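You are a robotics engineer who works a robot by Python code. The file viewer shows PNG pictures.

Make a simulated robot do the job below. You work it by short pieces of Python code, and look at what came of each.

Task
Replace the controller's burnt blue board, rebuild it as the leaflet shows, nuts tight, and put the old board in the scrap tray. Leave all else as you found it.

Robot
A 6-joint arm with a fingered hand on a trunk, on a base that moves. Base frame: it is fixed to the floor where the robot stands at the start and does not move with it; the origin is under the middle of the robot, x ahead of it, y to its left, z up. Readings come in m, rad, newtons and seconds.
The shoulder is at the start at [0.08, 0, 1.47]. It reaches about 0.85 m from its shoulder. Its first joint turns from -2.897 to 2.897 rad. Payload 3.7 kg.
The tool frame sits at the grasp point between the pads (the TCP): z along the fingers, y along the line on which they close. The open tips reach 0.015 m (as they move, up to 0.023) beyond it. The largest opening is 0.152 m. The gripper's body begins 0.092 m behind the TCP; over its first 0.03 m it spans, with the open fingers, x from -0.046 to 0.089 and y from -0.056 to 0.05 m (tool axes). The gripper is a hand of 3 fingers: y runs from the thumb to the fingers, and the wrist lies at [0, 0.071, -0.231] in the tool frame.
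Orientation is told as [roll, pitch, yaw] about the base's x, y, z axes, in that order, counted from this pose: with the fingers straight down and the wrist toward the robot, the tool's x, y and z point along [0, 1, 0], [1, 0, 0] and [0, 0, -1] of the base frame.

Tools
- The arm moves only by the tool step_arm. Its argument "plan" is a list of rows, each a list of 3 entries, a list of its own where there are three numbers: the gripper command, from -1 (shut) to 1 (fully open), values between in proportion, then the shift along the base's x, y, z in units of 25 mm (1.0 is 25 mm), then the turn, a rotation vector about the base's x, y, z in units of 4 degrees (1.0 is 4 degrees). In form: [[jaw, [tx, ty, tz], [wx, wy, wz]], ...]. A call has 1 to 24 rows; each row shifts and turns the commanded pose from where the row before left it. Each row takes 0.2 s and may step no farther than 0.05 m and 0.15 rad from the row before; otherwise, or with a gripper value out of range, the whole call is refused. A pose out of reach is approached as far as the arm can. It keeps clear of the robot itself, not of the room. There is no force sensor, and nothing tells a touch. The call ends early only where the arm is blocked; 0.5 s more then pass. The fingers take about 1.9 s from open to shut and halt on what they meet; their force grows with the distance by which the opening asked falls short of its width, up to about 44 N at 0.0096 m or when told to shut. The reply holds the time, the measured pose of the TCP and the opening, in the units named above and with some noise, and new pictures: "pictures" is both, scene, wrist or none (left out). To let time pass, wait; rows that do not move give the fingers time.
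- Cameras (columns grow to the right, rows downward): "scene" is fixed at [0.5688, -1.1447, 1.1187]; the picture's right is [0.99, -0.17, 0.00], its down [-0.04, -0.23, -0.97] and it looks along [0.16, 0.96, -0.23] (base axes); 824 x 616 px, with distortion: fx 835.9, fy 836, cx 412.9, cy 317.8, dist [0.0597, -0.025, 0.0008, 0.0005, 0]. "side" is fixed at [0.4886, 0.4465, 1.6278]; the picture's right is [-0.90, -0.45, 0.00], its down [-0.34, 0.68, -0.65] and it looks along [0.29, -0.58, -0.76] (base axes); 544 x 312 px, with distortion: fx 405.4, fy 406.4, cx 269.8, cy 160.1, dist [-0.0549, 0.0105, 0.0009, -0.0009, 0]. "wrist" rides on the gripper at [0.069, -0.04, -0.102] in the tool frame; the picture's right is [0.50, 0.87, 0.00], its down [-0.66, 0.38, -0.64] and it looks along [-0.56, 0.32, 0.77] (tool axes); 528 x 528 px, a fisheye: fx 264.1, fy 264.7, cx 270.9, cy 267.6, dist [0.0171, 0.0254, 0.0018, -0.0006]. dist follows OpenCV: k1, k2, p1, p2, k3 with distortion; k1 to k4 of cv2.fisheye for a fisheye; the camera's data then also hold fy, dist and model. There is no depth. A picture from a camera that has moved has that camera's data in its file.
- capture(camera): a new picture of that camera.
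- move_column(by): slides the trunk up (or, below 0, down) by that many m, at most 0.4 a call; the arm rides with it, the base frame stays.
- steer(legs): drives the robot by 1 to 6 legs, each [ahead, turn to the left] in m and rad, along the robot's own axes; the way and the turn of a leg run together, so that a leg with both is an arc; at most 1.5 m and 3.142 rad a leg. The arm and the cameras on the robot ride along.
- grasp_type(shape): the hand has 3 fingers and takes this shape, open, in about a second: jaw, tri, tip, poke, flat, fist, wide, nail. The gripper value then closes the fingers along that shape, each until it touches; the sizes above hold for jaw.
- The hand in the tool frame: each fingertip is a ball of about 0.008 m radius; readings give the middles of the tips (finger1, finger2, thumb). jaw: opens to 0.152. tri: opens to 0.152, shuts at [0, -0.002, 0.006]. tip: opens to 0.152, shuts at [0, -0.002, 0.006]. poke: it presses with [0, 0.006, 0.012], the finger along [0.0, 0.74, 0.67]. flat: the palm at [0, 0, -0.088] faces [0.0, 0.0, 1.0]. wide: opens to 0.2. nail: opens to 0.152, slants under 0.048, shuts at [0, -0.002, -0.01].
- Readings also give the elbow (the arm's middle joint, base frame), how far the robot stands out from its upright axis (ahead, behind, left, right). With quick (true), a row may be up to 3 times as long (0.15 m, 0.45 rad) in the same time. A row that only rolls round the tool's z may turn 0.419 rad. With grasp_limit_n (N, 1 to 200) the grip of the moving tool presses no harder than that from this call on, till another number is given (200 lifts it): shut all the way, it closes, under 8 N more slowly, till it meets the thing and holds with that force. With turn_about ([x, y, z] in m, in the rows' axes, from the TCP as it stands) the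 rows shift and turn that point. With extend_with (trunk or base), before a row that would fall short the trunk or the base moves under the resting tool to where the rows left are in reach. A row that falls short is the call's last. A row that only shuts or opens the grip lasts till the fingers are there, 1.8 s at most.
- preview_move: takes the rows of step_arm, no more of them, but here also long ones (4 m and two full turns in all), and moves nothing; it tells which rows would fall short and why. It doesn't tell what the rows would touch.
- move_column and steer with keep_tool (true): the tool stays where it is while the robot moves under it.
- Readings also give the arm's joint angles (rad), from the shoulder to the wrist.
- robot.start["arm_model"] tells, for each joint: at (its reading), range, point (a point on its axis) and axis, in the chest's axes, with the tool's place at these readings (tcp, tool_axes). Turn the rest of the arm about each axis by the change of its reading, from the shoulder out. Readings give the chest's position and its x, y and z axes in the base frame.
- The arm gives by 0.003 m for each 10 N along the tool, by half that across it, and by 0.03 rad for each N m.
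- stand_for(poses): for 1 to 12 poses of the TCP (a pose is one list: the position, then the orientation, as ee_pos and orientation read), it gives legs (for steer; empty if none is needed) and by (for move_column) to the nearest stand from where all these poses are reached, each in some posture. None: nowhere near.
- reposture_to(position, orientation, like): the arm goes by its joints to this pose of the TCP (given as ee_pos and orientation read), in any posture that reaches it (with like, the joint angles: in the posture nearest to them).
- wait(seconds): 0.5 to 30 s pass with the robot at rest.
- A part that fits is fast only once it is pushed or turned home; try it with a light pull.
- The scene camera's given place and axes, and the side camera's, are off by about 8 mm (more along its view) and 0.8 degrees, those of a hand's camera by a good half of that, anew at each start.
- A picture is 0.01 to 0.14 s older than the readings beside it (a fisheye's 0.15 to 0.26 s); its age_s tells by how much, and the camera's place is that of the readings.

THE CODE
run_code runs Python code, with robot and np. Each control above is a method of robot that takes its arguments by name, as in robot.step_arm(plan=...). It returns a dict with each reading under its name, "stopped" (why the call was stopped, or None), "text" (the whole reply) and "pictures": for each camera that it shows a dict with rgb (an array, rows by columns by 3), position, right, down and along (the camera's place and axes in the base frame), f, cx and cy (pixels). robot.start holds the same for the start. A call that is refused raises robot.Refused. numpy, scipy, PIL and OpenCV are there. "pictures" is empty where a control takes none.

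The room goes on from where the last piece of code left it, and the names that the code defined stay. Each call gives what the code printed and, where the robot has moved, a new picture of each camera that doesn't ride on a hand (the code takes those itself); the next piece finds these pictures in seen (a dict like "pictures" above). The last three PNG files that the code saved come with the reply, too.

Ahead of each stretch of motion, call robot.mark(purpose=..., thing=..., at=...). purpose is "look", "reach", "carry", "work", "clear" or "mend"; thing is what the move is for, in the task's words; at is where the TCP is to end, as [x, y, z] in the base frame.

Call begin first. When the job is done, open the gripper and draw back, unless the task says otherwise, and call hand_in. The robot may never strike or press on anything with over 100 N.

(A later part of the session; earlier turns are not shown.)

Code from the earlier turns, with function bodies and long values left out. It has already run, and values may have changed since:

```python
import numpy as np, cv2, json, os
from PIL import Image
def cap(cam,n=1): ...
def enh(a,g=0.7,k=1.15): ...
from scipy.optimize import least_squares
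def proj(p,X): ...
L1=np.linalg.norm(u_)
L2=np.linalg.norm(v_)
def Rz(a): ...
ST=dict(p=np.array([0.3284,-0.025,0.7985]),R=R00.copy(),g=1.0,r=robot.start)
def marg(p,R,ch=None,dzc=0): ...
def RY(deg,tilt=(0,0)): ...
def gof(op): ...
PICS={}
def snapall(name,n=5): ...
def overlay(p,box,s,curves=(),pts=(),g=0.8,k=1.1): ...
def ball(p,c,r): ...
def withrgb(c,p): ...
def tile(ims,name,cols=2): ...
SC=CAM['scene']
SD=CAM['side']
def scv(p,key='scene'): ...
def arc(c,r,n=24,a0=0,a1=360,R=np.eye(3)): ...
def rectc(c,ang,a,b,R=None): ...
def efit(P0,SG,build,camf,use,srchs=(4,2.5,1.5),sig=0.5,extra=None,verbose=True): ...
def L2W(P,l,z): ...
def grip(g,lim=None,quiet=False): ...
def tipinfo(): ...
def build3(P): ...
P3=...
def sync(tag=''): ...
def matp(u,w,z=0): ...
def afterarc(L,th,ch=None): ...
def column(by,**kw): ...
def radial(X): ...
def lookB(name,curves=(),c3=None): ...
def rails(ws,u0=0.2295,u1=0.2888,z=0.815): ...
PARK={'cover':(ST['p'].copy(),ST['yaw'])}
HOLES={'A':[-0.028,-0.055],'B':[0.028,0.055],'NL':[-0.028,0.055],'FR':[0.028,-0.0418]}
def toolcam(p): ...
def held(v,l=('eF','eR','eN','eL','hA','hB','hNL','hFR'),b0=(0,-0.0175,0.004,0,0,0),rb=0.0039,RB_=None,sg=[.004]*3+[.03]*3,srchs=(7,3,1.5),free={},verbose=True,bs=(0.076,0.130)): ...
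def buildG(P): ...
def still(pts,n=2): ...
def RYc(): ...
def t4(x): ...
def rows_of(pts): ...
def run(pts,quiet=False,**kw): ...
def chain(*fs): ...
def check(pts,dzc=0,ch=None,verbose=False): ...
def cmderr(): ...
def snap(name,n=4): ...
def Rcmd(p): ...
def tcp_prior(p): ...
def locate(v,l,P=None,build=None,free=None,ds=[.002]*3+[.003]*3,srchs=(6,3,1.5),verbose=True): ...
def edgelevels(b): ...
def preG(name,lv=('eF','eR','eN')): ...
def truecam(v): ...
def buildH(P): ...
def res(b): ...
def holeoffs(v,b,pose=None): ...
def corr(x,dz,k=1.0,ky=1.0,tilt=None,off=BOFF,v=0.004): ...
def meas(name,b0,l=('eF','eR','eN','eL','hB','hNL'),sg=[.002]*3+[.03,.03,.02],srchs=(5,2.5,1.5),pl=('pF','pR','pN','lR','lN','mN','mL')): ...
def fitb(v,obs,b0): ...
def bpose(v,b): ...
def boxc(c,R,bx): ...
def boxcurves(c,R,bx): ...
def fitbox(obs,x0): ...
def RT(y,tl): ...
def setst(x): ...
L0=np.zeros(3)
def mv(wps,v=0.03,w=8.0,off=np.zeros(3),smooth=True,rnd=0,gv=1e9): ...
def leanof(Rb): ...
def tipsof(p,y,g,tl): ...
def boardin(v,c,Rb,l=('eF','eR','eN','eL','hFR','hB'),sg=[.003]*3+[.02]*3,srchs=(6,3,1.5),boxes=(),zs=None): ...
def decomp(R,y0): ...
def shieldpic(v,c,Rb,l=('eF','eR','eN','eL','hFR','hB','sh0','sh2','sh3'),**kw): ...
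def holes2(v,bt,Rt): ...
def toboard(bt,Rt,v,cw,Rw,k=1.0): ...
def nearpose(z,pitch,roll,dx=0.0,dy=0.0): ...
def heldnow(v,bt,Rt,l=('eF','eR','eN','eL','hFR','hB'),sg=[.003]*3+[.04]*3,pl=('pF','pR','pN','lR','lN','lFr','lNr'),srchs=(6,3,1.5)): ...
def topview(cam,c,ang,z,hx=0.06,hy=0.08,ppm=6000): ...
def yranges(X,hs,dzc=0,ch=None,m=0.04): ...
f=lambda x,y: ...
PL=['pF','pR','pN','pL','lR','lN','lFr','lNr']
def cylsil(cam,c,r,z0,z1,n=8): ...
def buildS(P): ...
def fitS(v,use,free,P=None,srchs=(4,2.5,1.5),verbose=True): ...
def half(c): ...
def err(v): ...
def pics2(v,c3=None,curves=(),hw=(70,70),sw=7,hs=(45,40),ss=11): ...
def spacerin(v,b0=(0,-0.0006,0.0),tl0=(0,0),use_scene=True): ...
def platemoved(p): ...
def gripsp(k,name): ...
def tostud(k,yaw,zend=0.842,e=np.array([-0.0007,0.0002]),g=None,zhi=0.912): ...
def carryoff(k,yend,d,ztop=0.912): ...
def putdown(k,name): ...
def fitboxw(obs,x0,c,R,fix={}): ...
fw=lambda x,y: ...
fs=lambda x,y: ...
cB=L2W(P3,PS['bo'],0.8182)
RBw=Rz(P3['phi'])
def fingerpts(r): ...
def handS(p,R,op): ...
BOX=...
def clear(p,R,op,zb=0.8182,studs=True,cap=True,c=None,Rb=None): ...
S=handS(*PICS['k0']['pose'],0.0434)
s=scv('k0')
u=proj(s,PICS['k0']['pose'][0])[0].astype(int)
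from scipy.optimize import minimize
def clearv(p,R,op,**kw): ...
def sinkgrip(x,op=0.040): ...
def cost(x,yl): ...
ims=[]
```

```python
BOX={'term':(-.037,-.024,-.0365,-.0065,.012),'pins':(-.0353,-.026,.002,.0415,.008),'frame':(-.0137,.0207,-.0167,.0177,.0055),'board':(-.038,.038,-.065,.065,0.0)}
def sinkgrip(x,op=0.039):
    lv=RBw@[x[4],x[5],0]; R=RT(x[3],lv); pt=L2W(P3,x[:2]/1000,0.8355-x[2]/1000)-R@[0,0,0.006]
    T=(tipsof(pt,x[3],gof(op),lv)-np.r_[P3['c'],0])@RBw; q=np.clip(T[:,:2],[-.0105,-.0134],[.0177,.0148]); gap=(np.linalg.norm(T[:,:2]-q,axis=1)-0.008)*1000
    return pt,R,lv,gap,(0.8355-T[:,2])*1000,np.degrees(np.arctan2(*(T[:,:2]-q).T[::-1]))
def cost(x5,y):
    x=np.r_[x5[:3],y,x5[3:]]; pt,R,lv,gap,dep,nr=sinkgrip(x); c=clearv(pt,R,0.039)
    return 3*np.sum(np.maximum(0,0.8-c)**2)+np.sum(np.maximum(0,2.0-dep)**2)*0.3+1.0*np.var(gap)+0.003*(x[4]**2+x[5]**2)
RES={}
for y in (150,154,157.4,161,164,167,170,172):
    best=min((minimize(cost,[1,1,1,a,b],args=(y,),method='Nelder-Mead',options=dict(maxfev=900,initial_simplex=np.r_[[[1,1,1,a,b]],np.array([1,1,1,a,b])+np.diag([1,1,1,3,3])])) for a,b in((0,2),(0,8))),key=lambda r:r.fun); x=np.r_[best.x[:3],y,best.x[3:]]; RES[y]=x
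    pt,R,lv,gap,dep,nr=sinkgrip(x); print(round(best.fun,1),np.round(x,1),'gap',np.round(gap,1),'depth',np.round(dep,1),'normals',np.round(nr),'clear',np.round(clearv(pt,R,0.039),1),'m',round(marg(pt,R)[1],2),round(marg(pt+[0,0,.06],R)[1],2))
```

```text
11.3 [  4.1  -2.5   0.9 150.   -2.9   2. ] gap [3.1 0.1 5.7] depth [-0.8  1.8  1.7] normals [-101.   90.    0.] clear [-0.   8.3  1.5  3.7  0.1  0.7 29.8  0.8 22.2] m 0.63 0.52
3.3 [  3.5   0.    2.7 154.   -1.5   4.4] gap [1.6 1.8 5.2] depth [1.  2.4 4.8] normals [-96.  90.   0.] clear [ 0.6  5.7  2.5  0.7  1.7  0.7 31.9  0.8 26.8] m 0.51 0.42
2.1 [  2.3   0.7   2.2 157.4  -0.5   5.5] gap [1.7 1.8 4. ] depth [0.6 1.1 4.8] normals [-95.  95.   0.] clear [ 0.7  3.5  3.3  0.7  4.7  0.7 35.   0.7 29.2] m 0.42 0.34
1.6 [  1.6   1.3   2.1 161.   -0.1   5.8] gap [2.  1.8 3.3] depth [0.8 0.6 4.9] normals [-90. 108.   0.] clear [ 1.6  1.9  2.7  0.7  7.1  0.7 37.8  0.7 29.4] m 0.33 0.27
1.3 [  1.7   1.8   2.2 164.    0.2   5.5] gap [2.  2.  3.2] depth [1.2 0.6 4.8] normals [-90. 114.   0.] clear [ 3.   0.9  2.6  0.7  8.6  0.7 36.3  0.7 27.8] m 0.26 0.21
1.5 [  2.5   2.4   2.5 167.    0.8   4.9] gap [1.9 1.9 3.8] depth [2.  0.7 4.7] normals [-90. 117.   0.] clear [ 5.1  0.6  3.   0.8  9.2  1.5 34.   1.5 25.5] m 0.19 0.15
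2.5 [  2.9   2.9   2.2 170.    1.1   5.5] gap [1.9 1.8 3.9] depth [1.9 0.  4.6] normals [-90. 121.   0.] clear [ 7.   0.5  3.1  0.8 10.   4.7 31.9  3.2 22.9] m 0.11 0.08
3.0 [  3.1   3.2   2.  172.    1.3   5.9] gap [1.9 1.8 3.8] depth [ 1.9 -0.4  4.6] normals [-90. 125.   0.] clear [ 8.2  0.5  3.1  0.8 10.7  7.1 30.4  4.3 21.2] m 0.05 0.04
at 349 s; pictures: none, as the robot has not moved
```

```python
x=RES[164]; pt,Rs,lvS,gap,dep,nr=sinkgrip(x); PTS=pt.copy()
robot.mark(purpose='mend',thing='heat sink',at=[float(a) for a in pt])
e=np.array([-0.0003,0,0.0012])
pts=mv([(pt-e+[0,0,0.008],160,gof(0.040),lvS*0.4,0.008),(pt-e+[0,0,0.005],164,None,lvS,0.004),(pt-e,None,None,None,0.003)],w=4,smooth=False); print(len(pts)); run(still(pts,2))
p=snapall('k3'); Q,t,R=locate('k3',PL,P3,build3,ds=[.002]*3+[.003,.003,.005])
print('off target (local)',np.round((t-pt)@RBw*1000,1),clear(t,R,0.040)); tipinfo(); pics2('k3',hw=(90,80),sw=6)
```

```text
5
t 350.5 cmd [ 0.7401 -0.0415  0.8381] 164.0 | d(mm) [-0.3 -0.3  1.3] ori [ -0.9  -5.3 164.3] open 0.0405 stop None chest z 1.4389
k3 pF:-0.1/0.2(15) pR:-0.0/0.1(14) pN:-1.2/1.2(8) pL:0.0/0.1(7) lR:0.2/0.2(7) lN:0.1/0.1(10) lFr:0.2/0.2(5) lNr:0.2/0.2(5)
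k3 true-cmd mm [ 0.36 -0.88  1.27] +- [0.17 0.18 0.25] rot deg [ 0.1  -0.12  0.12]
off target (local) [ 1.  -0.6  0.1] {'term': np.float64(3.8), 'pins': np.float64(1.5), 'frame': np.float64(3.8), 'board': np.float64(0.7), 'cap': np.float64(8.2), 'A': np.float64(0.8), 'B': np.float64(36.8), 'NL': np.float64(1.4), 'FR': np.float64(26.7)}
tips [[25.3, 13.5, 5.7], [-25.3, 13.9, 5.6], [0.4, -28.4, 6.4]] centre [-0.1  0.2] r 28.7
at 350 s; pictures: scene, side, a.png, b.png
```

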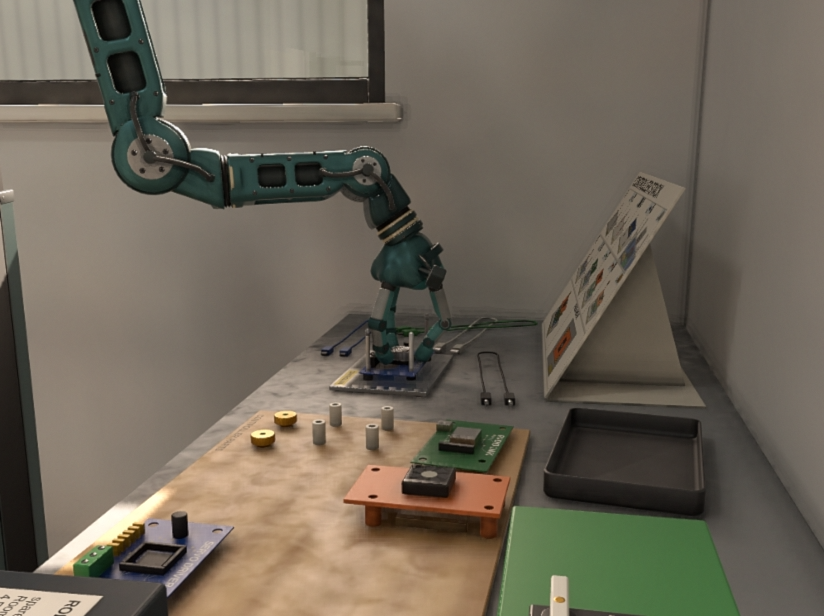

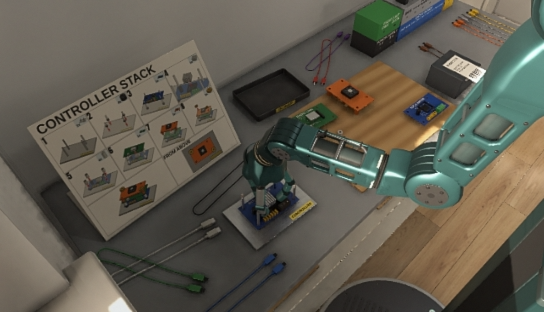

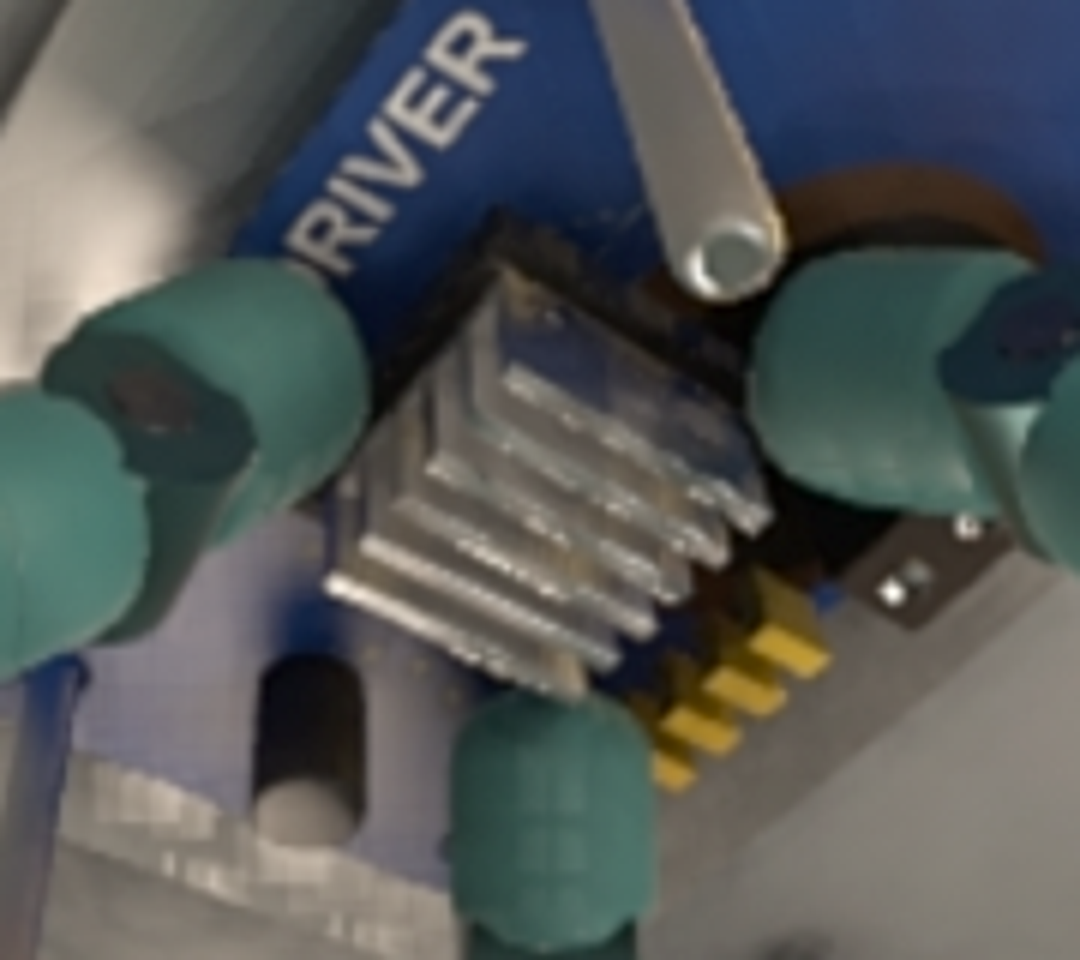

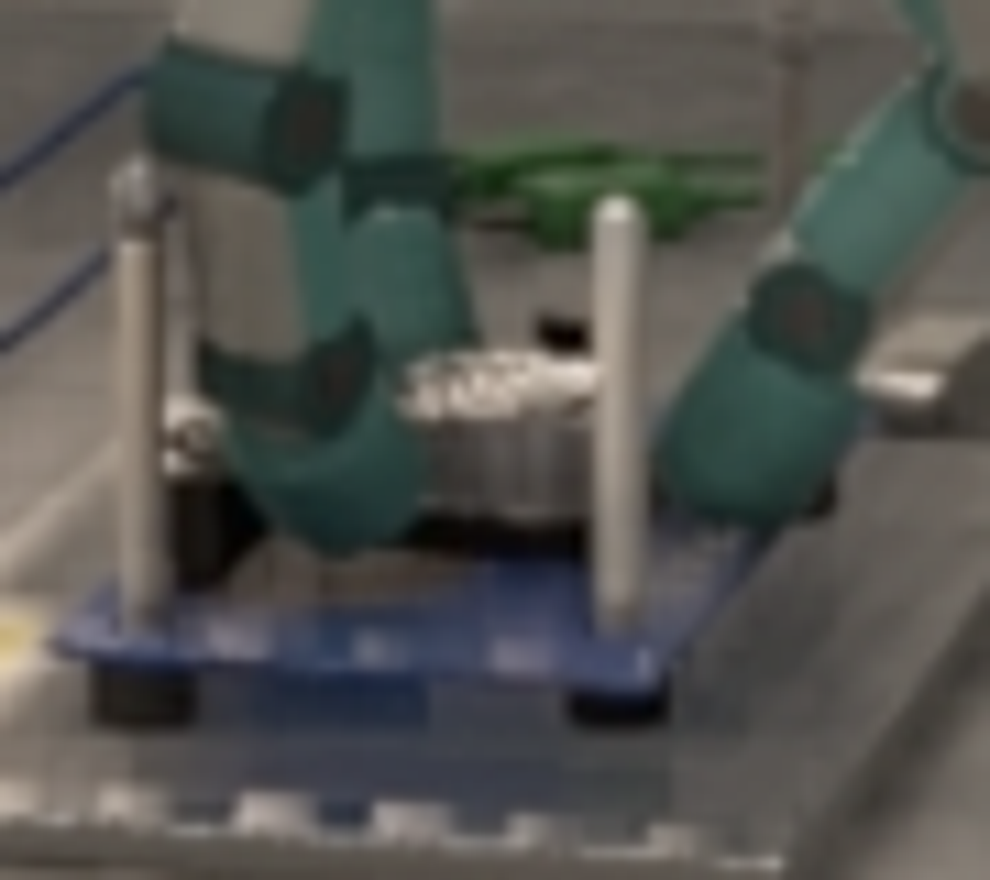

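```python
grip(gof(0.030),5,quiet=True); tipinfo(); sync('grip')
robot.mark(purpose='carry',thing='heat sink',at=[*map(float,matp(0.115,0.175)[:2]),0.826])
p0=ST['p'].copy(); pts=[(p0,ST['yaw'],ST['g'],ST['tilt'])]+mv([(p0+[0,0,0.016],)],v=0.005,smooth=False); run(still(pts,2)); tipinfo()
p=snapall('k4'); Q,t,R=locate('k4',PL,P3,build3,ds=[.002]*3+[.003,.003,.005])
SB=[-.0141,.0141,-.0141,.0141,.016]
def sinkworld(t,R,k='k3'):
    t3,R3=PICS[k]['pose']; c=L2W(P3,[.0036,.0007],0.8195); return t+R@R3.T@(c-t3),R@R3.T@RBw
pics2('k4',hw=(90,80),sw=6,curves=boxcurves(*sinkworld(t,R),SB))
```

```text
tips [[20.7, 11.7, 6.1], [-20.8, 11.9, 6.5], [0.2, -22.9, 5.2]] centre [-0.1  0.7] r 23.6
t 353.3 cmd [ 0.7401 -0.0415  0.8541] 164.0 | d(mm) [ 0.1  0.5 -0.4] ori [ -0.5  -5.4 164.2] open 0.0318 stop None chest z 1.439
tips [[20.7, 11.7, 6.1], [-20.8, 11.9, 6.5], [-0.6, -21.6, 5.9]] centre [-0.1  1.5] r 23.1
k4 pF:-0.0/0.2(18) pR:-0.1/0.1(14) pN:-0.9/0.9(10) pL:0.1/0.2(7) lR:0.3/0.3(7) lN:0.1/0.1(14) lFr:0.2/0.2(5) lNr:0.2/0.2(5)
k4 true-cmd mm [ 0.33 -0.14  0.67] +- [0.2  0.22 0.27] rot deg [-0.14 -0.04 -0.01]
at 353 s; pictures: scene, side, a.png, b.png
```

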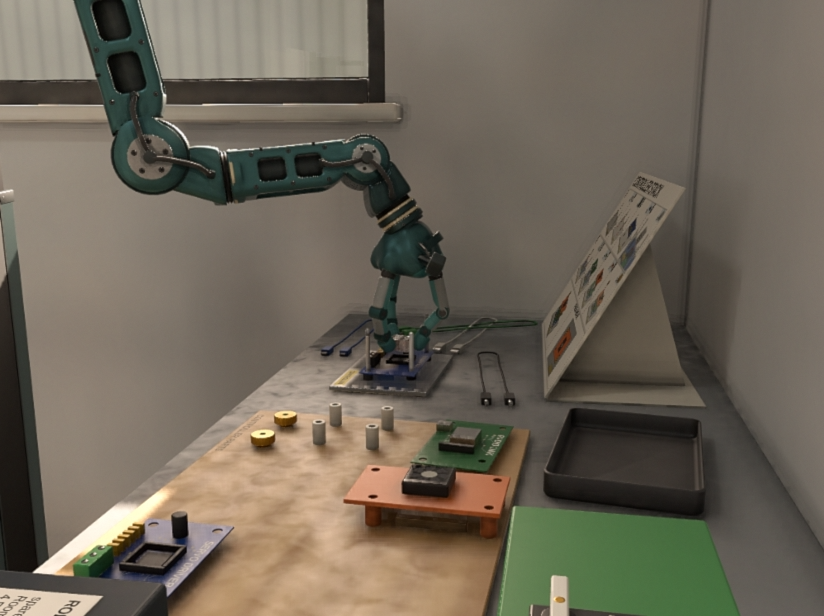

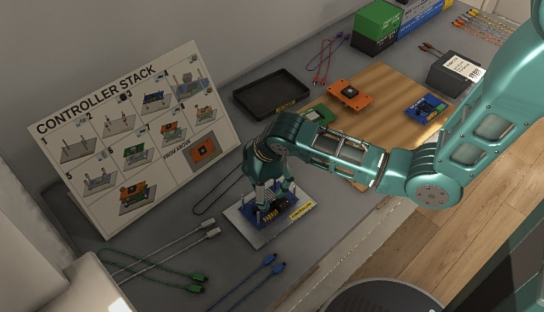

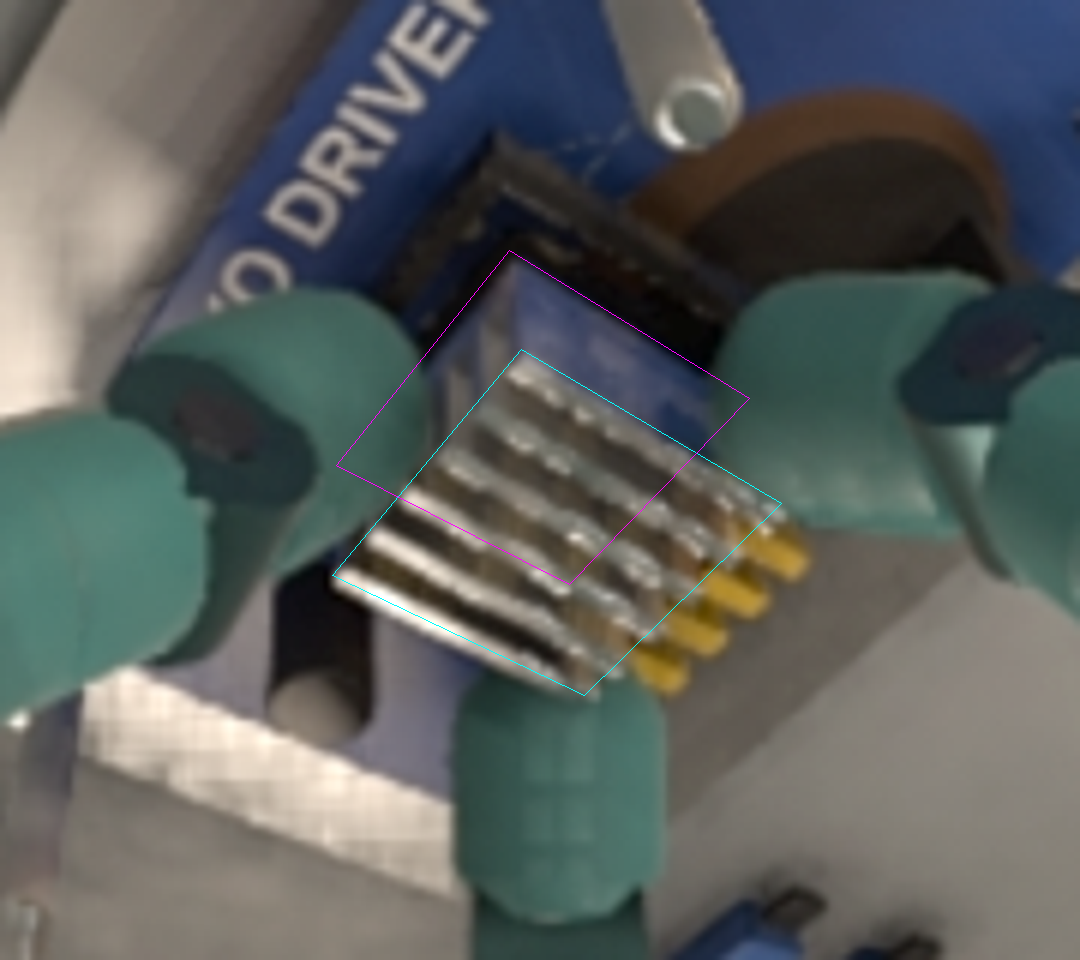

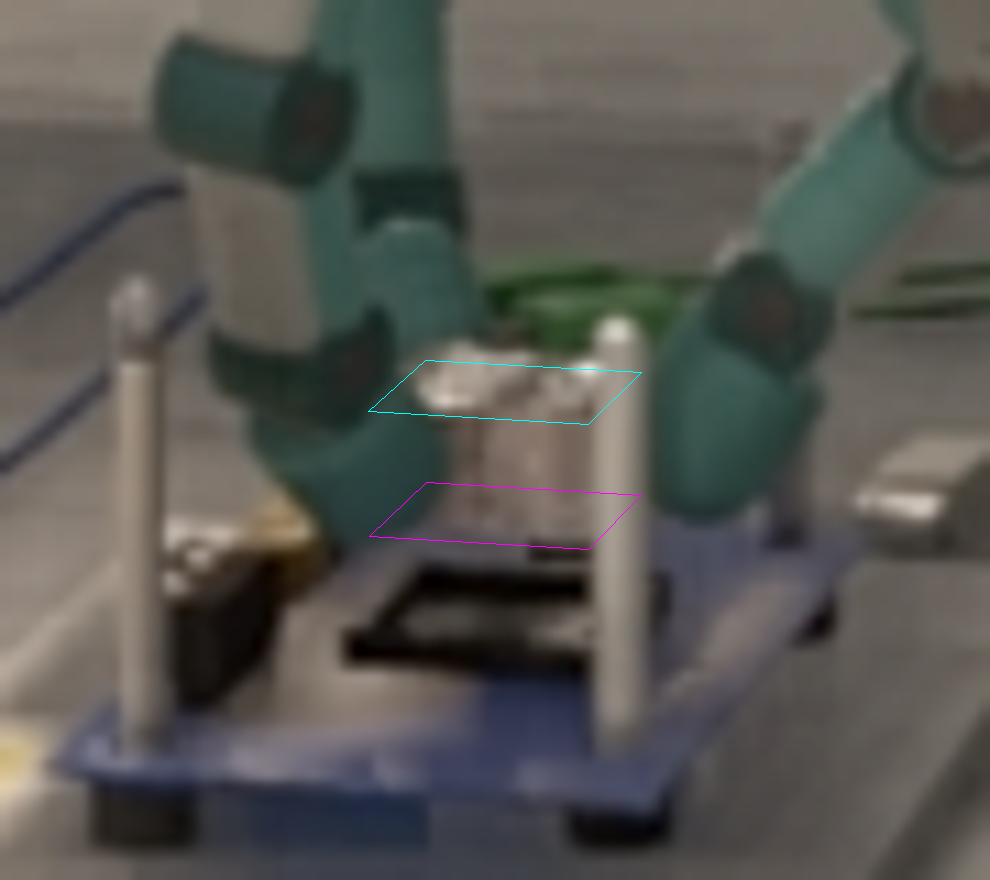

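```python
SKP=matp(0.115,0.175); p0=ST['p'].copy(); lvP=Rz(np.radians(-90))@lvS; mid=p0+(SKP-p0)*0.55; mid[2]=0.908; u=np.r_[(SKP-p0)[:2]/np.linalg.norm((SKP-p0)[:2]),0]
pts=mv([([*p0[:2],0.897],160,None,None,0.014),([*p0[:2],0.913],154,None,None,0.014),(mid,112,None,Rz(np.radians(-52))@lvS,0.04),(SKP-0.012*u+[0,0,0.875],76,None,lvP,0.04),(SKP+[0,0,0.858],74,None,None,0.018),(SKP+[0,0,0.832],None,None,None,0.013),(SKP+[0,0,0.8252],None,None,None,0.004)],rnd=0.6,smooth=False)
print(len(pts),check(pts),[min(clear(x_[0],RT(x_[1],x_[3]),0.032).values()) for x_ in pts[:8]]); assert check(pts)>0.02
run(still(pts,1)); sync('sink'); p=snapall('k5')
robot.mark(purpose='clear',thing='heat sink',at=[*map(float,SKP[:2]),0.88])
grip(gof(0.042),5,quiet=True); PARK['sink']=(ST['p'].copy(),ST['yaw'],ST['tilt'].copy())
p=snapall('k6'); t,R=tcp_prior(p); pics2('k6',hw=(90,80),sw=6,hs=(60,50),ss=9,curves=boxcurves(*sinkworld(t,R),SB))
```

```text
19 0.266 [np.float64(16.0), np.float64(20.0), np.float64(27.2), np.float64(32.5), np.float64(19.6), np.float64(26.2), np.float64(33.0), np.float64(62.4)]
t 357.8 cmd [ 0.5905 -0.391   0.8252] 74.0 | d(mm) [ 1.3 -0.2  1.9] ori [-0.6 -5.4 74.4] open 0.0321 stop None chest z 1.439
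sync sink [0.3 0.4 0.6]
at 359 s; pictures: scene, side, a.png, b.png
```

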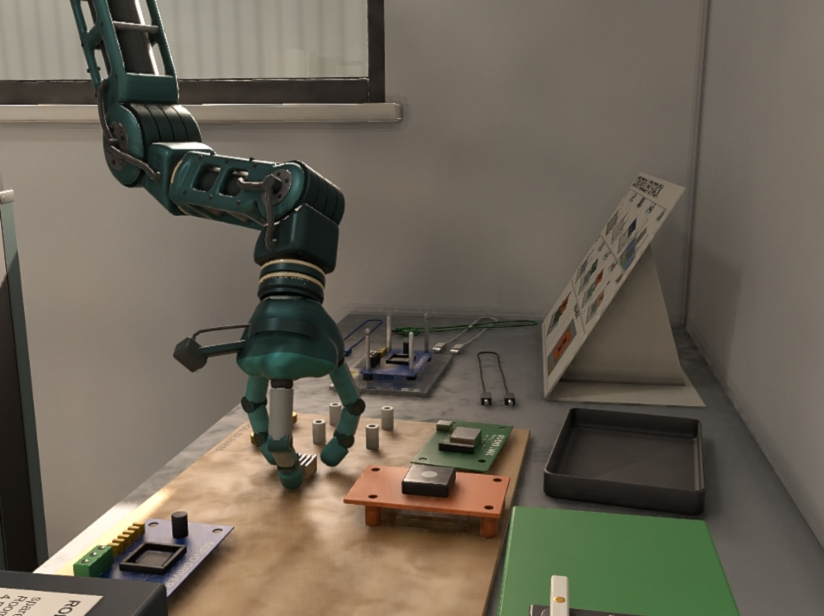

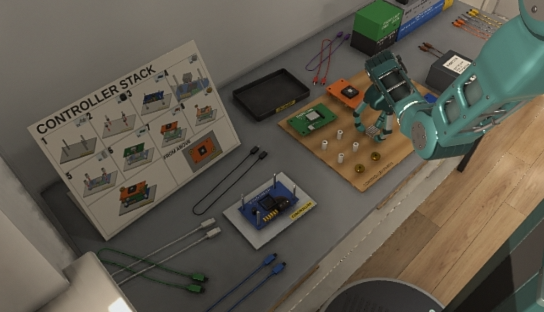

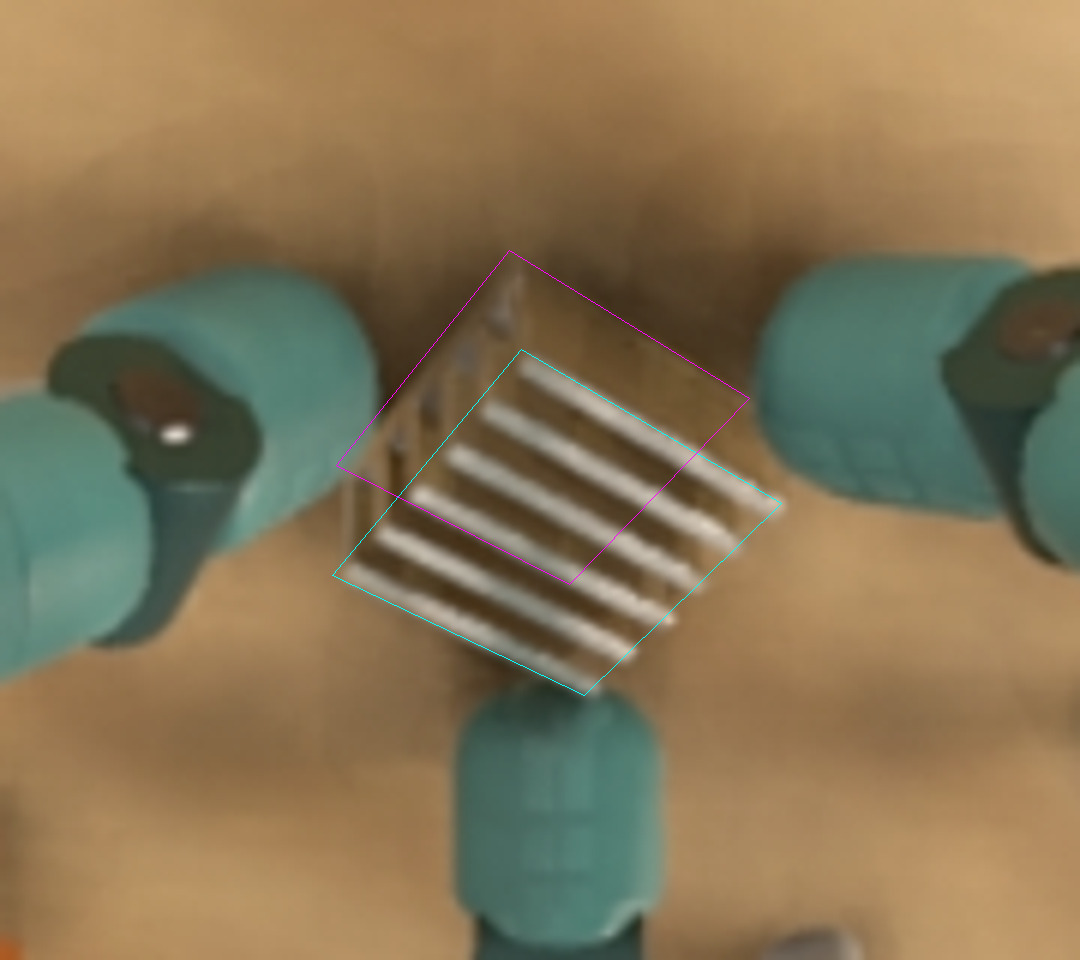

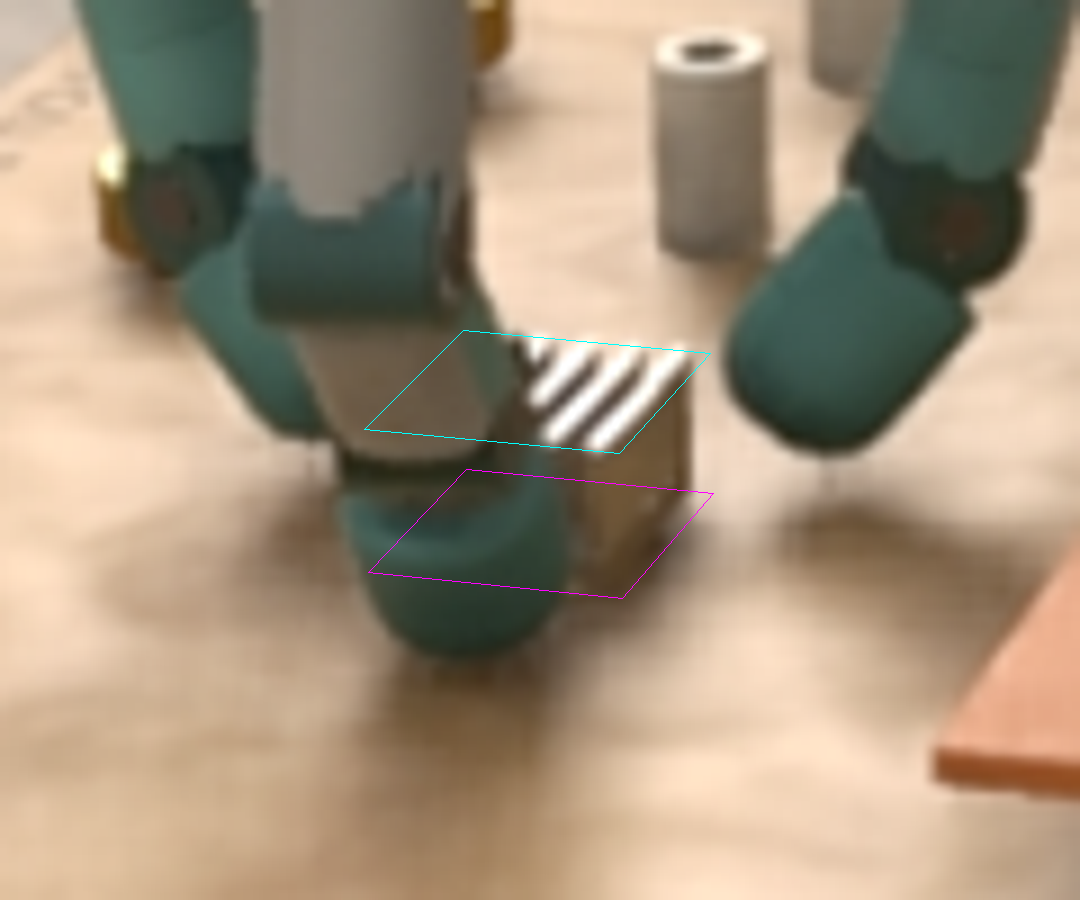

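```python
CAPL=np.array([0.003,0.041]); print('L1+L2',L1+L2)
for y in (115,120,127.4,135): print(y,{k:float(v_) for k,v_ in clear(L2W(P3,CAPL,0.835),RY(y),0.021,cap=False).items()})
TR=np.array([0.923,-0.415,0]); TPHI=np.radians(-27)
NEWC=np.array([0.4751,-0.5551,0.8166]); NPHI=np.radians(-22.0); capN=NEWC+Rz(NPHI)@np.r_[CAPL,0.0165]
def stand(th=0,L=0,z=None):
    c,Rc=afterarc(L,np.radians(th)); 
    if z is not None: c=np.r_[c[:2],z]
    return c,Rc
for th in (0,-20,-40):
  for z in (1.44,1.38,1.34,1.30,1.26):
    ch=stand(th,0,z); o=[]
    o.append(min(marg(L2W(P3,CAPL,zz),RY(127.4),ch)[1] for zz in(0.835,0.905)))
    for dy in (0,-15,15):
        Rb=Rz(TPHI+np.radians(dy)); X=TR+Rz(TPHI)@[-0.008,0.012,0]+Rb@np.r_[CAPL,0]
        o.append(min(marg(X+[0,0,zz],RY(123+dy),ch)[1] for zz in(0.822,0.86)))
    for y in (128,8,-112): o.append(min(marg(capN+[0,0,zz],RY(y),ch)[1] for zz in(0,0.03)))
    for y in (7.4,-112.6): o.append(min(marg(L2W(P3,CAPL,zz),RY(y),ch)[1] for zz in(0.835,0.90)))
    print(th,z,np.round(o,2))
print('cols: ctrl127 | tray 0,-15,+15 | new 128, 8, -112 | ctrl 7, -113')
```

```text
L1+L2 0.6070551513714497
115 {'term': 28.9, 'pins': -1.9, 'frame': -0.9, 'board': -1.0, 'A': 69.4, 'B': 8.0, 'NL': 9.2, 'FR': 35.5}
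120 {'term': 26.8, 'pins': -1.4, 'frame': 0.2, 'board': -1.0, 'A': 64.7, 'B': 9.8, 'NL': 11.4, 'FR': 40.0}
127.4 {'term': 24.1, 'pins': -0.6, 'frame': 2.3, 'board': -1.0, 'A': 57.5, 'B': 12.0, 'NL': 14.1, 'FR': 47.1}
135 {'term': 21.9, 'pins': 0.4, 'frame': 0.1, 'board': -1.0, 'A': 50.8, 'B': 9.2, 'NL': 15.5, 'FR': 54.2}
0 1.44 [ 0.48 -0.97 -1.16 -0.82  0.45 -0.15 -0.52 -0.3   0.48]
0 1.38 [ 0.3  -0.66 -0.86 -0.51  0.38  0.21 -0.19 -0.53  0.31]
0 1.34 [ 0.19 -0.48 -0.68 -0.32  0.33  0.15 -0.1  -0.66  0.2 ]
0 1.3 [ 0.08 -0.31 -0.51 -0.15  0.29  0.04 -0.26 -0.79  0.09]
0 1.26 [-0.03 -0.17 -0.38  0.01  0.25 -0.05 -0.38 -0.91 -0.02]
-20 1.44 [ 0.45 -0.92 -1.11 -0.77  0.42  0.04 -0.31 -0.27  0.53]
-20 1.38 [ 0.28 -0.61 -0.8  -0.44  0.34  0.19 -0.05 -0.5   0.36]
-20 1.34 [ 0.17 -0.42 -0.62 -0.25  0.29  0.08 -0.22 -0.64  0.24]
-20 1.3 [ 0.06 -0.25 -0.46 -0.08  0.25 -0.02 -0.35 -0.76  0.13]
-20 1.26 [-0.04 -0.11 -0.32  0.08  0.21 -0.11 -0.46 -0.88  0.02]
-40 1.44 [ 0.45 -0.96 -1.15 -0.8   0.35  0.16 -0.14 -0.21  0.58]
-40 1.38 [ 0.28 -0.65 -0.85 -0.48  0.28  0.12 -0.12 -0.45  0.4 ]
-40 1.34 [ 0.17 -0.46 -0.67 -0.29  0.24  0.01 -0.27 -0.58  0.29]
-40 1.3 [ 0.07 -0.29 -0.51 -0.11  0.2  -0.08 -0.39 -0.71  0.18]
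-40 1.26 [-0.03 -0.15 -0.37  0.04  0.17 -0.17 -0.49 -0.83  0.07]
cols: ctrl127 | tray 0,-15,+15 | new 128, 8, -112 | ctrl 7, -113
at 359 s; pictures: none, as the robot has not moved
```

```python
for th in (0,-15,-30,-40,-45):
    o=[]
    for y in (-108,-112,-118):
        zs=np.arange(1.30,1.48,0.005); m=[marg(capN,RY(y),stand(th,0,z))[1] for z in zs]; i=int(np.argmax(m)); ok=zs[np.array(m)>0.0]
        o.append((y,round(zs[i],3),round(m[i],3),(round(ok.min(),3),round(ok.max(),3)) if len(ok) else None))
    print(th,o)
print('tray')
for th in (0,-20,-40):
  for z in (1.34,1.30,1.27):
    ch=stand(th,0,z); o=[]
    for gy,dy,ln in ((150,0,0),(150,10,0),(156,10,0),(156,10,5),(156,10,10),(150,5,10),(156,15,0)):
        Rb=Rz(TPHI+np.radians(dy)); X=TR+Rz(TPHI)@[-0.010,0.012,0]+Rb@np.r_[CAPL,0]
        o.append(min(marg(X+[0,0,zz],RT(-27+dy+gy,Rz(TPHI)@[0,-ln,0]),ch)[1] for zz in(0.822,0.86)))
    print(th,z,np.round(o,2))
# tray outline from the scene and side cameras
s=withrgb(SC,cap('scene',6)); overlay(s,(530,395,720,525),6).save('a.png')
sd_=withrgb(SD,cap('side',8)); overlay(sd_,(222,55,322,130),10).save('b.png')
```

```text
0 [(-108, np.float64(1.33), np.float64(0.028), (np.float64(1.33), np.float64(1.335))), (-112, np.float64(1.335), np.float64(0.032), (np.float64(1.33), np.float64(1.34))), (-118, np.float64(1.34), np.float64(0.046), (np.float64(1.33), np.float64(1.345)))]
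-15 [(-108, np.float64(1.365), np.float64(0.041), (np.float64(1.355), np.float64(1.37))), (-112, np.float64(1.365), np.float64(0.063), (np.float64(1.355), np.float64(1.375))), (-118, np.float64(1.37), np.float64(0.075), (np.float64(1.355), np.float64(1.38)))]
-30 [(-108, np.float64(1.385), np.float64(0.075), (np.float64(1.375), np.float64(1.4))), (-112, np.float64(1.39), np.float64(0.079), (np.float64(1.375), np.float64(1.4))), (-118, np.float64(1.39), np.float64(0.115), (np.float64(1.37), np.float64(1.41)))]
-40 [(-108, np.float64(1.395), np.float64(0.081), (np.float64(1.385), np.float64(1.41))), (-112, np.float64(1.4), np.float64(0.1), (np.float64(1.38), np.float64(1.415))), (-118, np.float64(1.4), np.float64(0.126), (np.float64(1.375), np.float64(1.42)))]
-45 [(-108, np.float64(1.4), np.float64(0.092), (np.float64(1.385), np.float64(1.415))), (-112, np.float64(1.405), np.float64(0.103), (np.float64(1.385), np.float64(1.42))), (-118, np.float64(1.405), np.float64(0.138), (np.float64(1.38), np.float64(1.425)))]
tray
0 1.34 [-0.46 -0.35 -0.33 -0.18 -0.06 -0.12 -0.29]
0 1.3 [-0.29 -0.18 -0.16  0.01  0.14  0.07 -0.11]
0 1.27 [-0.18 -0.06 -0.04  0.13  0.16  0.2   0.01]
-20 1.34 [-0.4  -0.28 -0.26 -0.12  0.02 -0.07 -0.22]
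-20 1.3 [-0.23 -0.11 -0.09  0.07  0.21  0.13 -0.05]
-20 1.27 [-0.12  0.01  0.03  0.19  0.21  0.26  0.08]
-40 1.34 [-0.44 -0.32 -0.3  -0.15 -0.03 -0.1  -0.25]
-40 1.3 [-0.27 -0.15 -0.12  0.04  0.17  0.09 -0.08]
-40 1.27 [-0.16 -0.04 -0.01  0.16  0.27  0.22  0.05]
at 359 s; pictures: a.png, b.png
```

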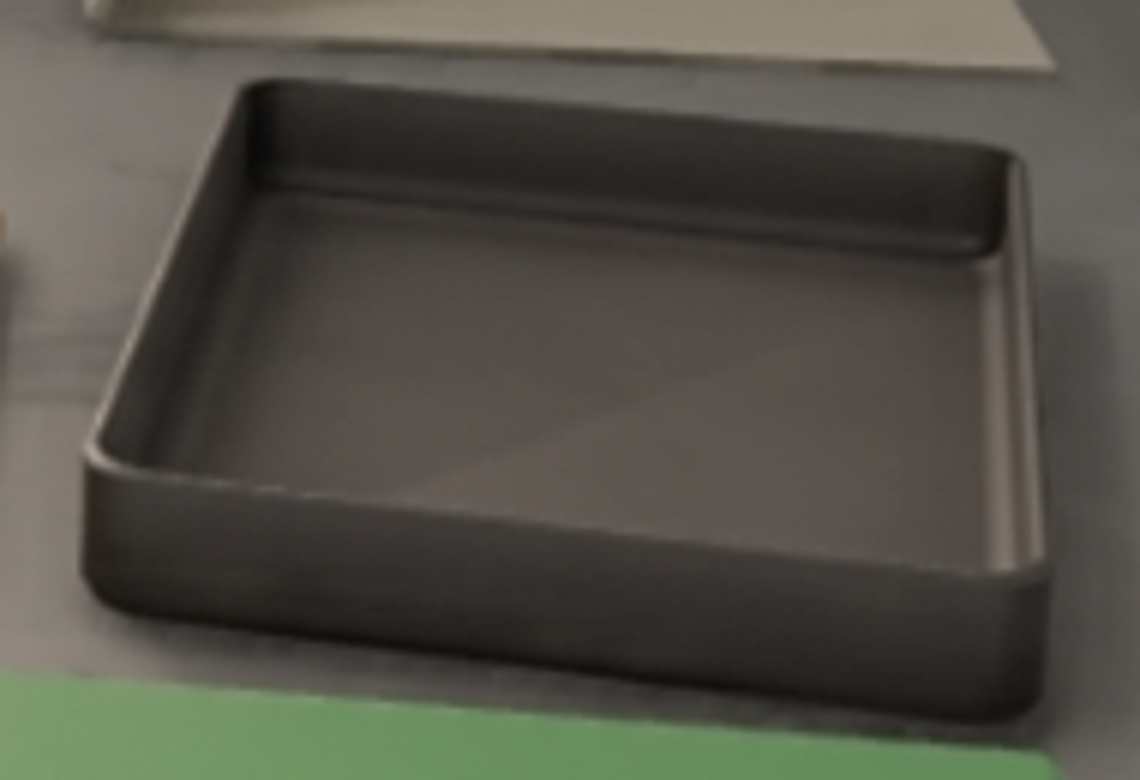

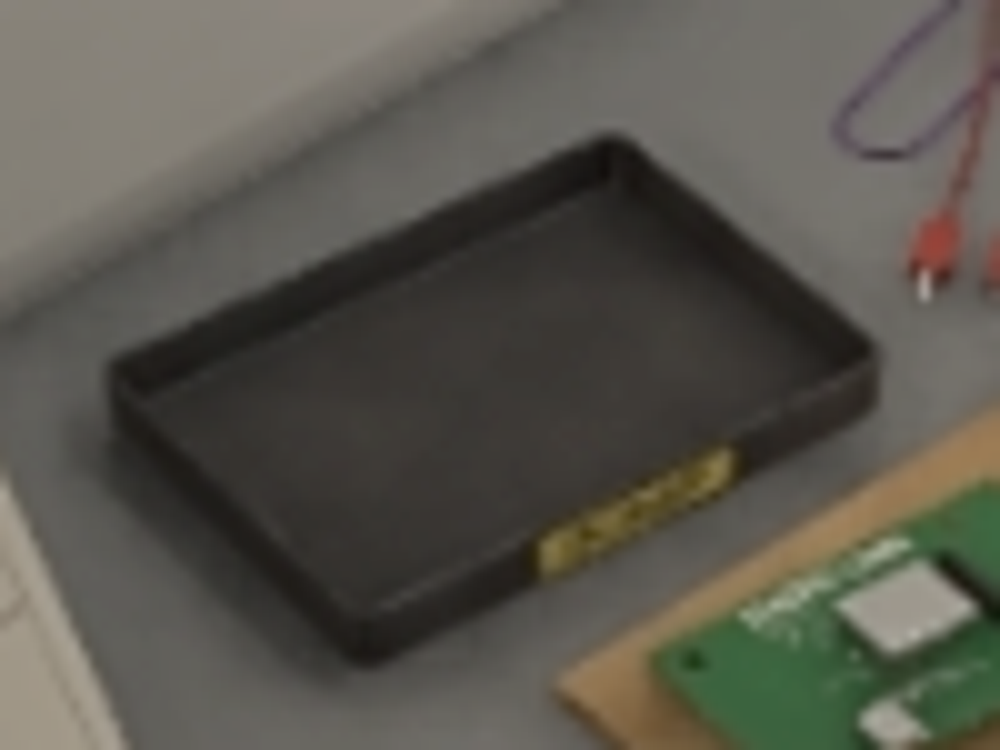

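```python
fs=lambda x,y:np.array([x/6+530-0.42,y/6+395-0.42]); fd=lambda x,y:np.array([x/10+222-0.45,y/10+55-0.45])
# rim corners (outer, extrapolated): FR, FL, NL, NR
oS={0:fs(1055,578),1:fs(1027,150),2:fs(243,72),3:fs(72,468)}; oD={0:fd(612,124),1:fd(100,372),2:fd(366,632),3:fd(888,350)}
def res(x):
    C=rectc([x[0],x[1],x[2]],x[3],x[4],x[5]); return np.concatenate([proj(s,C[i])[0]-oS[i] for i in range(4)]+[proj(sd_,C[i])[0]-oD[i] for i in range(4)])
r=least_squares(res,[0.923,-0.415,0.825,-0.47,0.135,0.195],x_scale=[.001,.001,.001,.01,.001,.001]); TRAY=r.x; print(np.round(r.x,4),np.degrees(r.x[3]),np.round(r.fun,1))
CAPW=L2W(P3,CAPL,0); YCAP=131.0
robot.mark(purpose='reach',thing='old blue board',at=[*map(float,CAPW[:2]),0.835])
p0=ST['p'].copy(); X=CAPW+[0.0005,0,0]; mid=p0+(X-p0)*0.5; mid[2]=0.925
pts=mv([([*p0[:2],0.852],None,None,None,0.015),([*p0[:2],0.878],77,None,ST['tilt']*0.8,0.025),(mid,104,gof(0.03),ST['tilt']*0.3,0.046),(X+[0,-0.015,0.945],YCAP-1,gof(0.021),L0,0.046),(X+[0,0,0.945],YCAP,None,None,0.015)],rnd=0.6,smooth=False)
print(len(pts),check(pts)); run(still(pts,2)); sync('o')
p=snapall('o0'); Q,t,R=locate('o0',PL,P3,build3,ds=[.002]*3+[.003,.003,.005])
def capfit(views,c0,zb,scene=None,cams=None):
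    cams=cams or {v:truecam(v) for v in views}
    if scene: cams['c']=scv(scene)
    def bld(P):
        B={'top':arc([*P['c'],zb+P['h']],P['r'],20)}
        for k,cam in cams.items(): B['s'+k]=cylsil(cam,P['c'],P['r'],zb+0.002,zb+P['h']-0.002,6)
        return B
    Q,S=efit(dict(c=np.array(c0[:2]),h=0.0175,r=0.0055),dict(c=0.002,h=0.001,r=0.0006),bld,lambda P,k:cams[k],{k:(['top'] if k!='c' else [])+['s'+k] for k in cams},srchs=(4,2.5,1.5))
    print('cap',Q['c'],np.round(S['c']*1000,2),'h',Q['h'],'r',Q['r']); return Q,bld(Q)
Qc,B=capfit(['k0','k1','k3','k4','s6','o0'],CAPW,0.8182); print('local',np.round((np.r_[Qc['c']-P3['c'],0]@RBw)*1000,2))
pics2('o0',c3=CAPW+[0,0,0.83],curves=[B['top'][0]],hw=(80,80),sw=6)
```

```text
[ 0.9143 -0.4062  0.8248 -0.4696  0.1394  0.1963] -26.90436138733459 [-0.2  1.1 -0.1 -0.2 -0.7 -0.1  0.6 -0.9  0.   0.5 -0.3 -0.7 -0.4 -0.9  0.3  0.8]
13 0.392
t 362.1 cmd [ 0.7561 -0.0056  0.945 ] 131.0 | d(mm) [0.2 0.6 0.4] ori [  0.3   0.1 131.1] open 0.0215 stop None chest z 1.439
sync o [ 0.6 -0.4 -0.2]
o0 pF:-0.1/0.2(20) pR:-0.1/0.1(14) pN:-0.3/0.5(13) pL:0.1/0.2(4) lR:0.2/0.2(7) lN:0.0/0.1(20) lFr:0.1/0.1(5) lNr:0.1/0.1(5)
o0 true-cmd mm [-1.24  0.66  1.47] +- [0.49 0.48 0.45] rot deg [-0.22  0.14 -0.  ]
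k0 top:-0.1/0.4(14) sk0:0.2/0.2(6)
k1 top:-0.5/0.7(20) sk1:0.3/0.3(12)
k3 top:-0.5/0.5(18) sk3:0.1/0.1(12)
k4 top:0.3/0.5(18) sk4:-0.2/0.2(12)
s6 top:0.3/0.3(13) ss6:0.4/0.6(12)
o0 top:0.2/0.5(19) so0:-0.4/0.4(12)
cap [ 0.7561 -0.004 ] [0.08 0.17] h 0.01844076565218406 r 0.005960890215863513
local [ 2.88 42.6   0.  ]
at 362 s; pictures: scene, side, a.png, b.png
```

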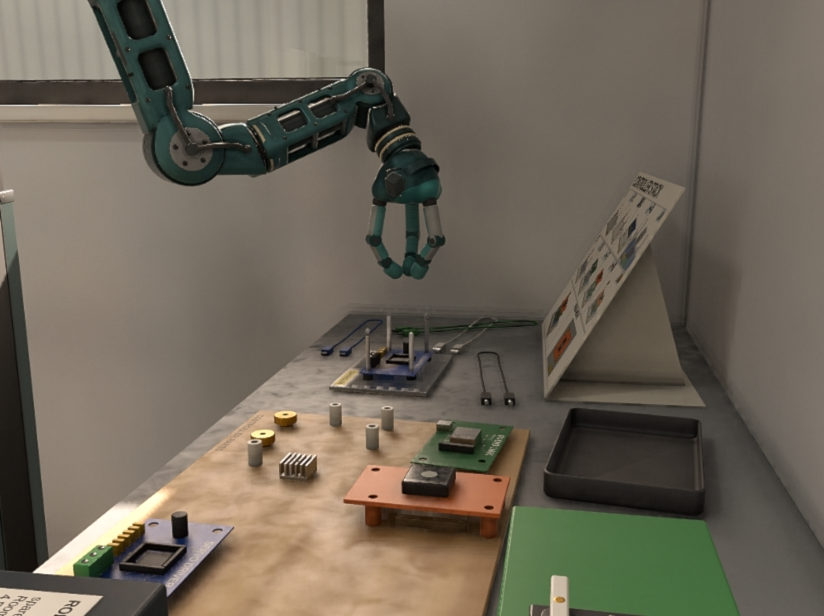

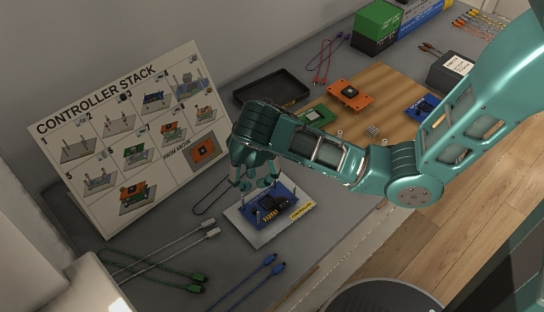

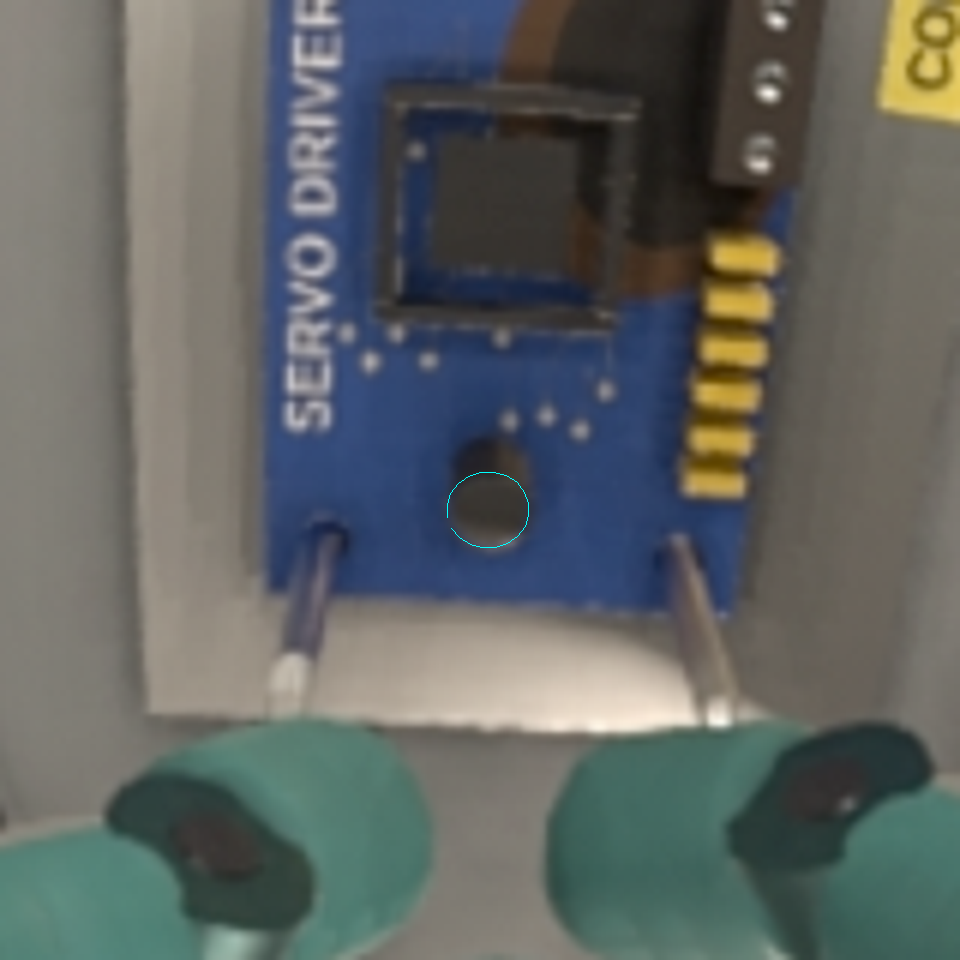

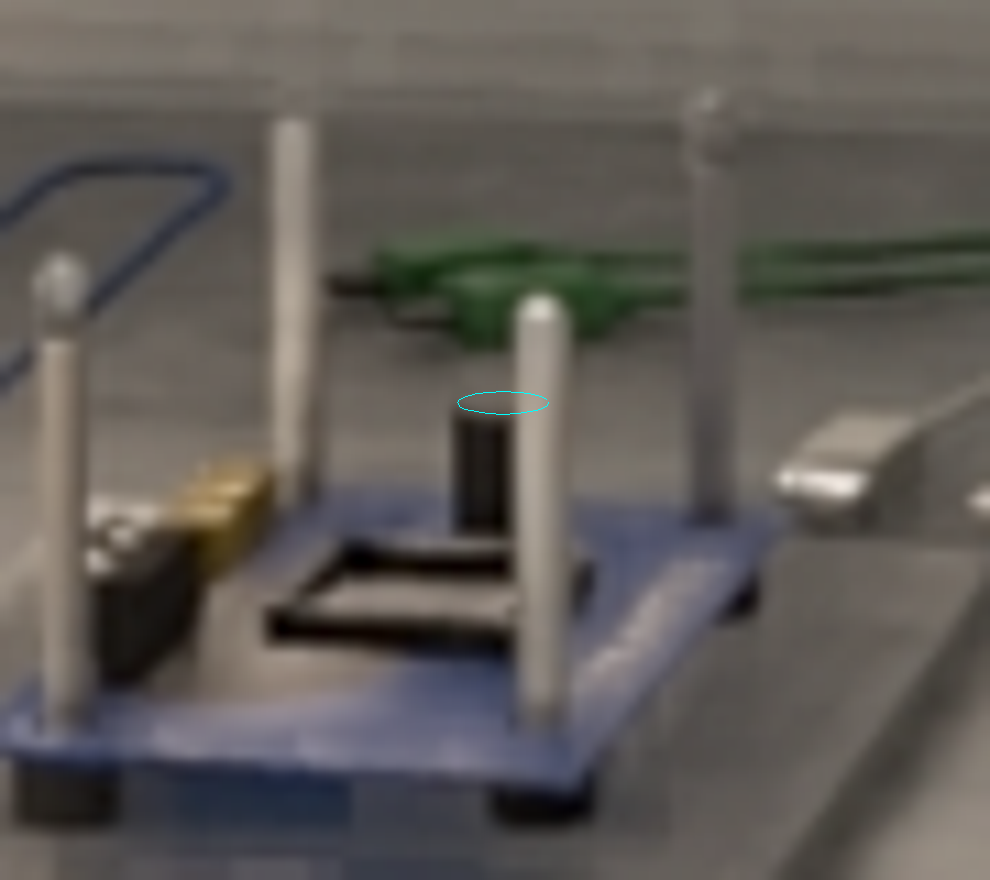

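```python
ims=[overlay(scv(v),(220,385,420,500),4) for v in('k4','k5','k6','o0')]; tile(ims,'a.png',2)
ims=[overlay(scv(v,'side'),(300,100,410,190),6) for v in('k4','k6','o0')]; tile(ims,'b.png',2)
tile([Image.fromarray(enh(PICS[v]['rgb'])) for v in('k5','k6','o0')],'c.png',3)
for x_ in pts: print(np.round(x_[0],3),round(x_[1]))
```

```text
[ 0.591 -0.391  0.84 ] 74
[ 0.591 -0.391  0.858] 75
[ 0.595 -0.38   0.878] 78
[ 0.611 -0.344  0.889] 84
[ 0.628 -0.304  0.899] 89
[ 0.645 -0.263  0.909] 95
[ 0.663 -0.223  0.919] 101
[ 0.681 -0.182  0.927] 106
[ 0.7   -0.142  0.931] 112
[ 0.719 -0.101  0.936] 118
[ 0.738 -0.06   0.941] 124
[ 0.753 -0.024  0.944] 129
[ 0.756 -0.006  0.945] 131
at 362 s; pictures: a.png, b.png, c.png
```

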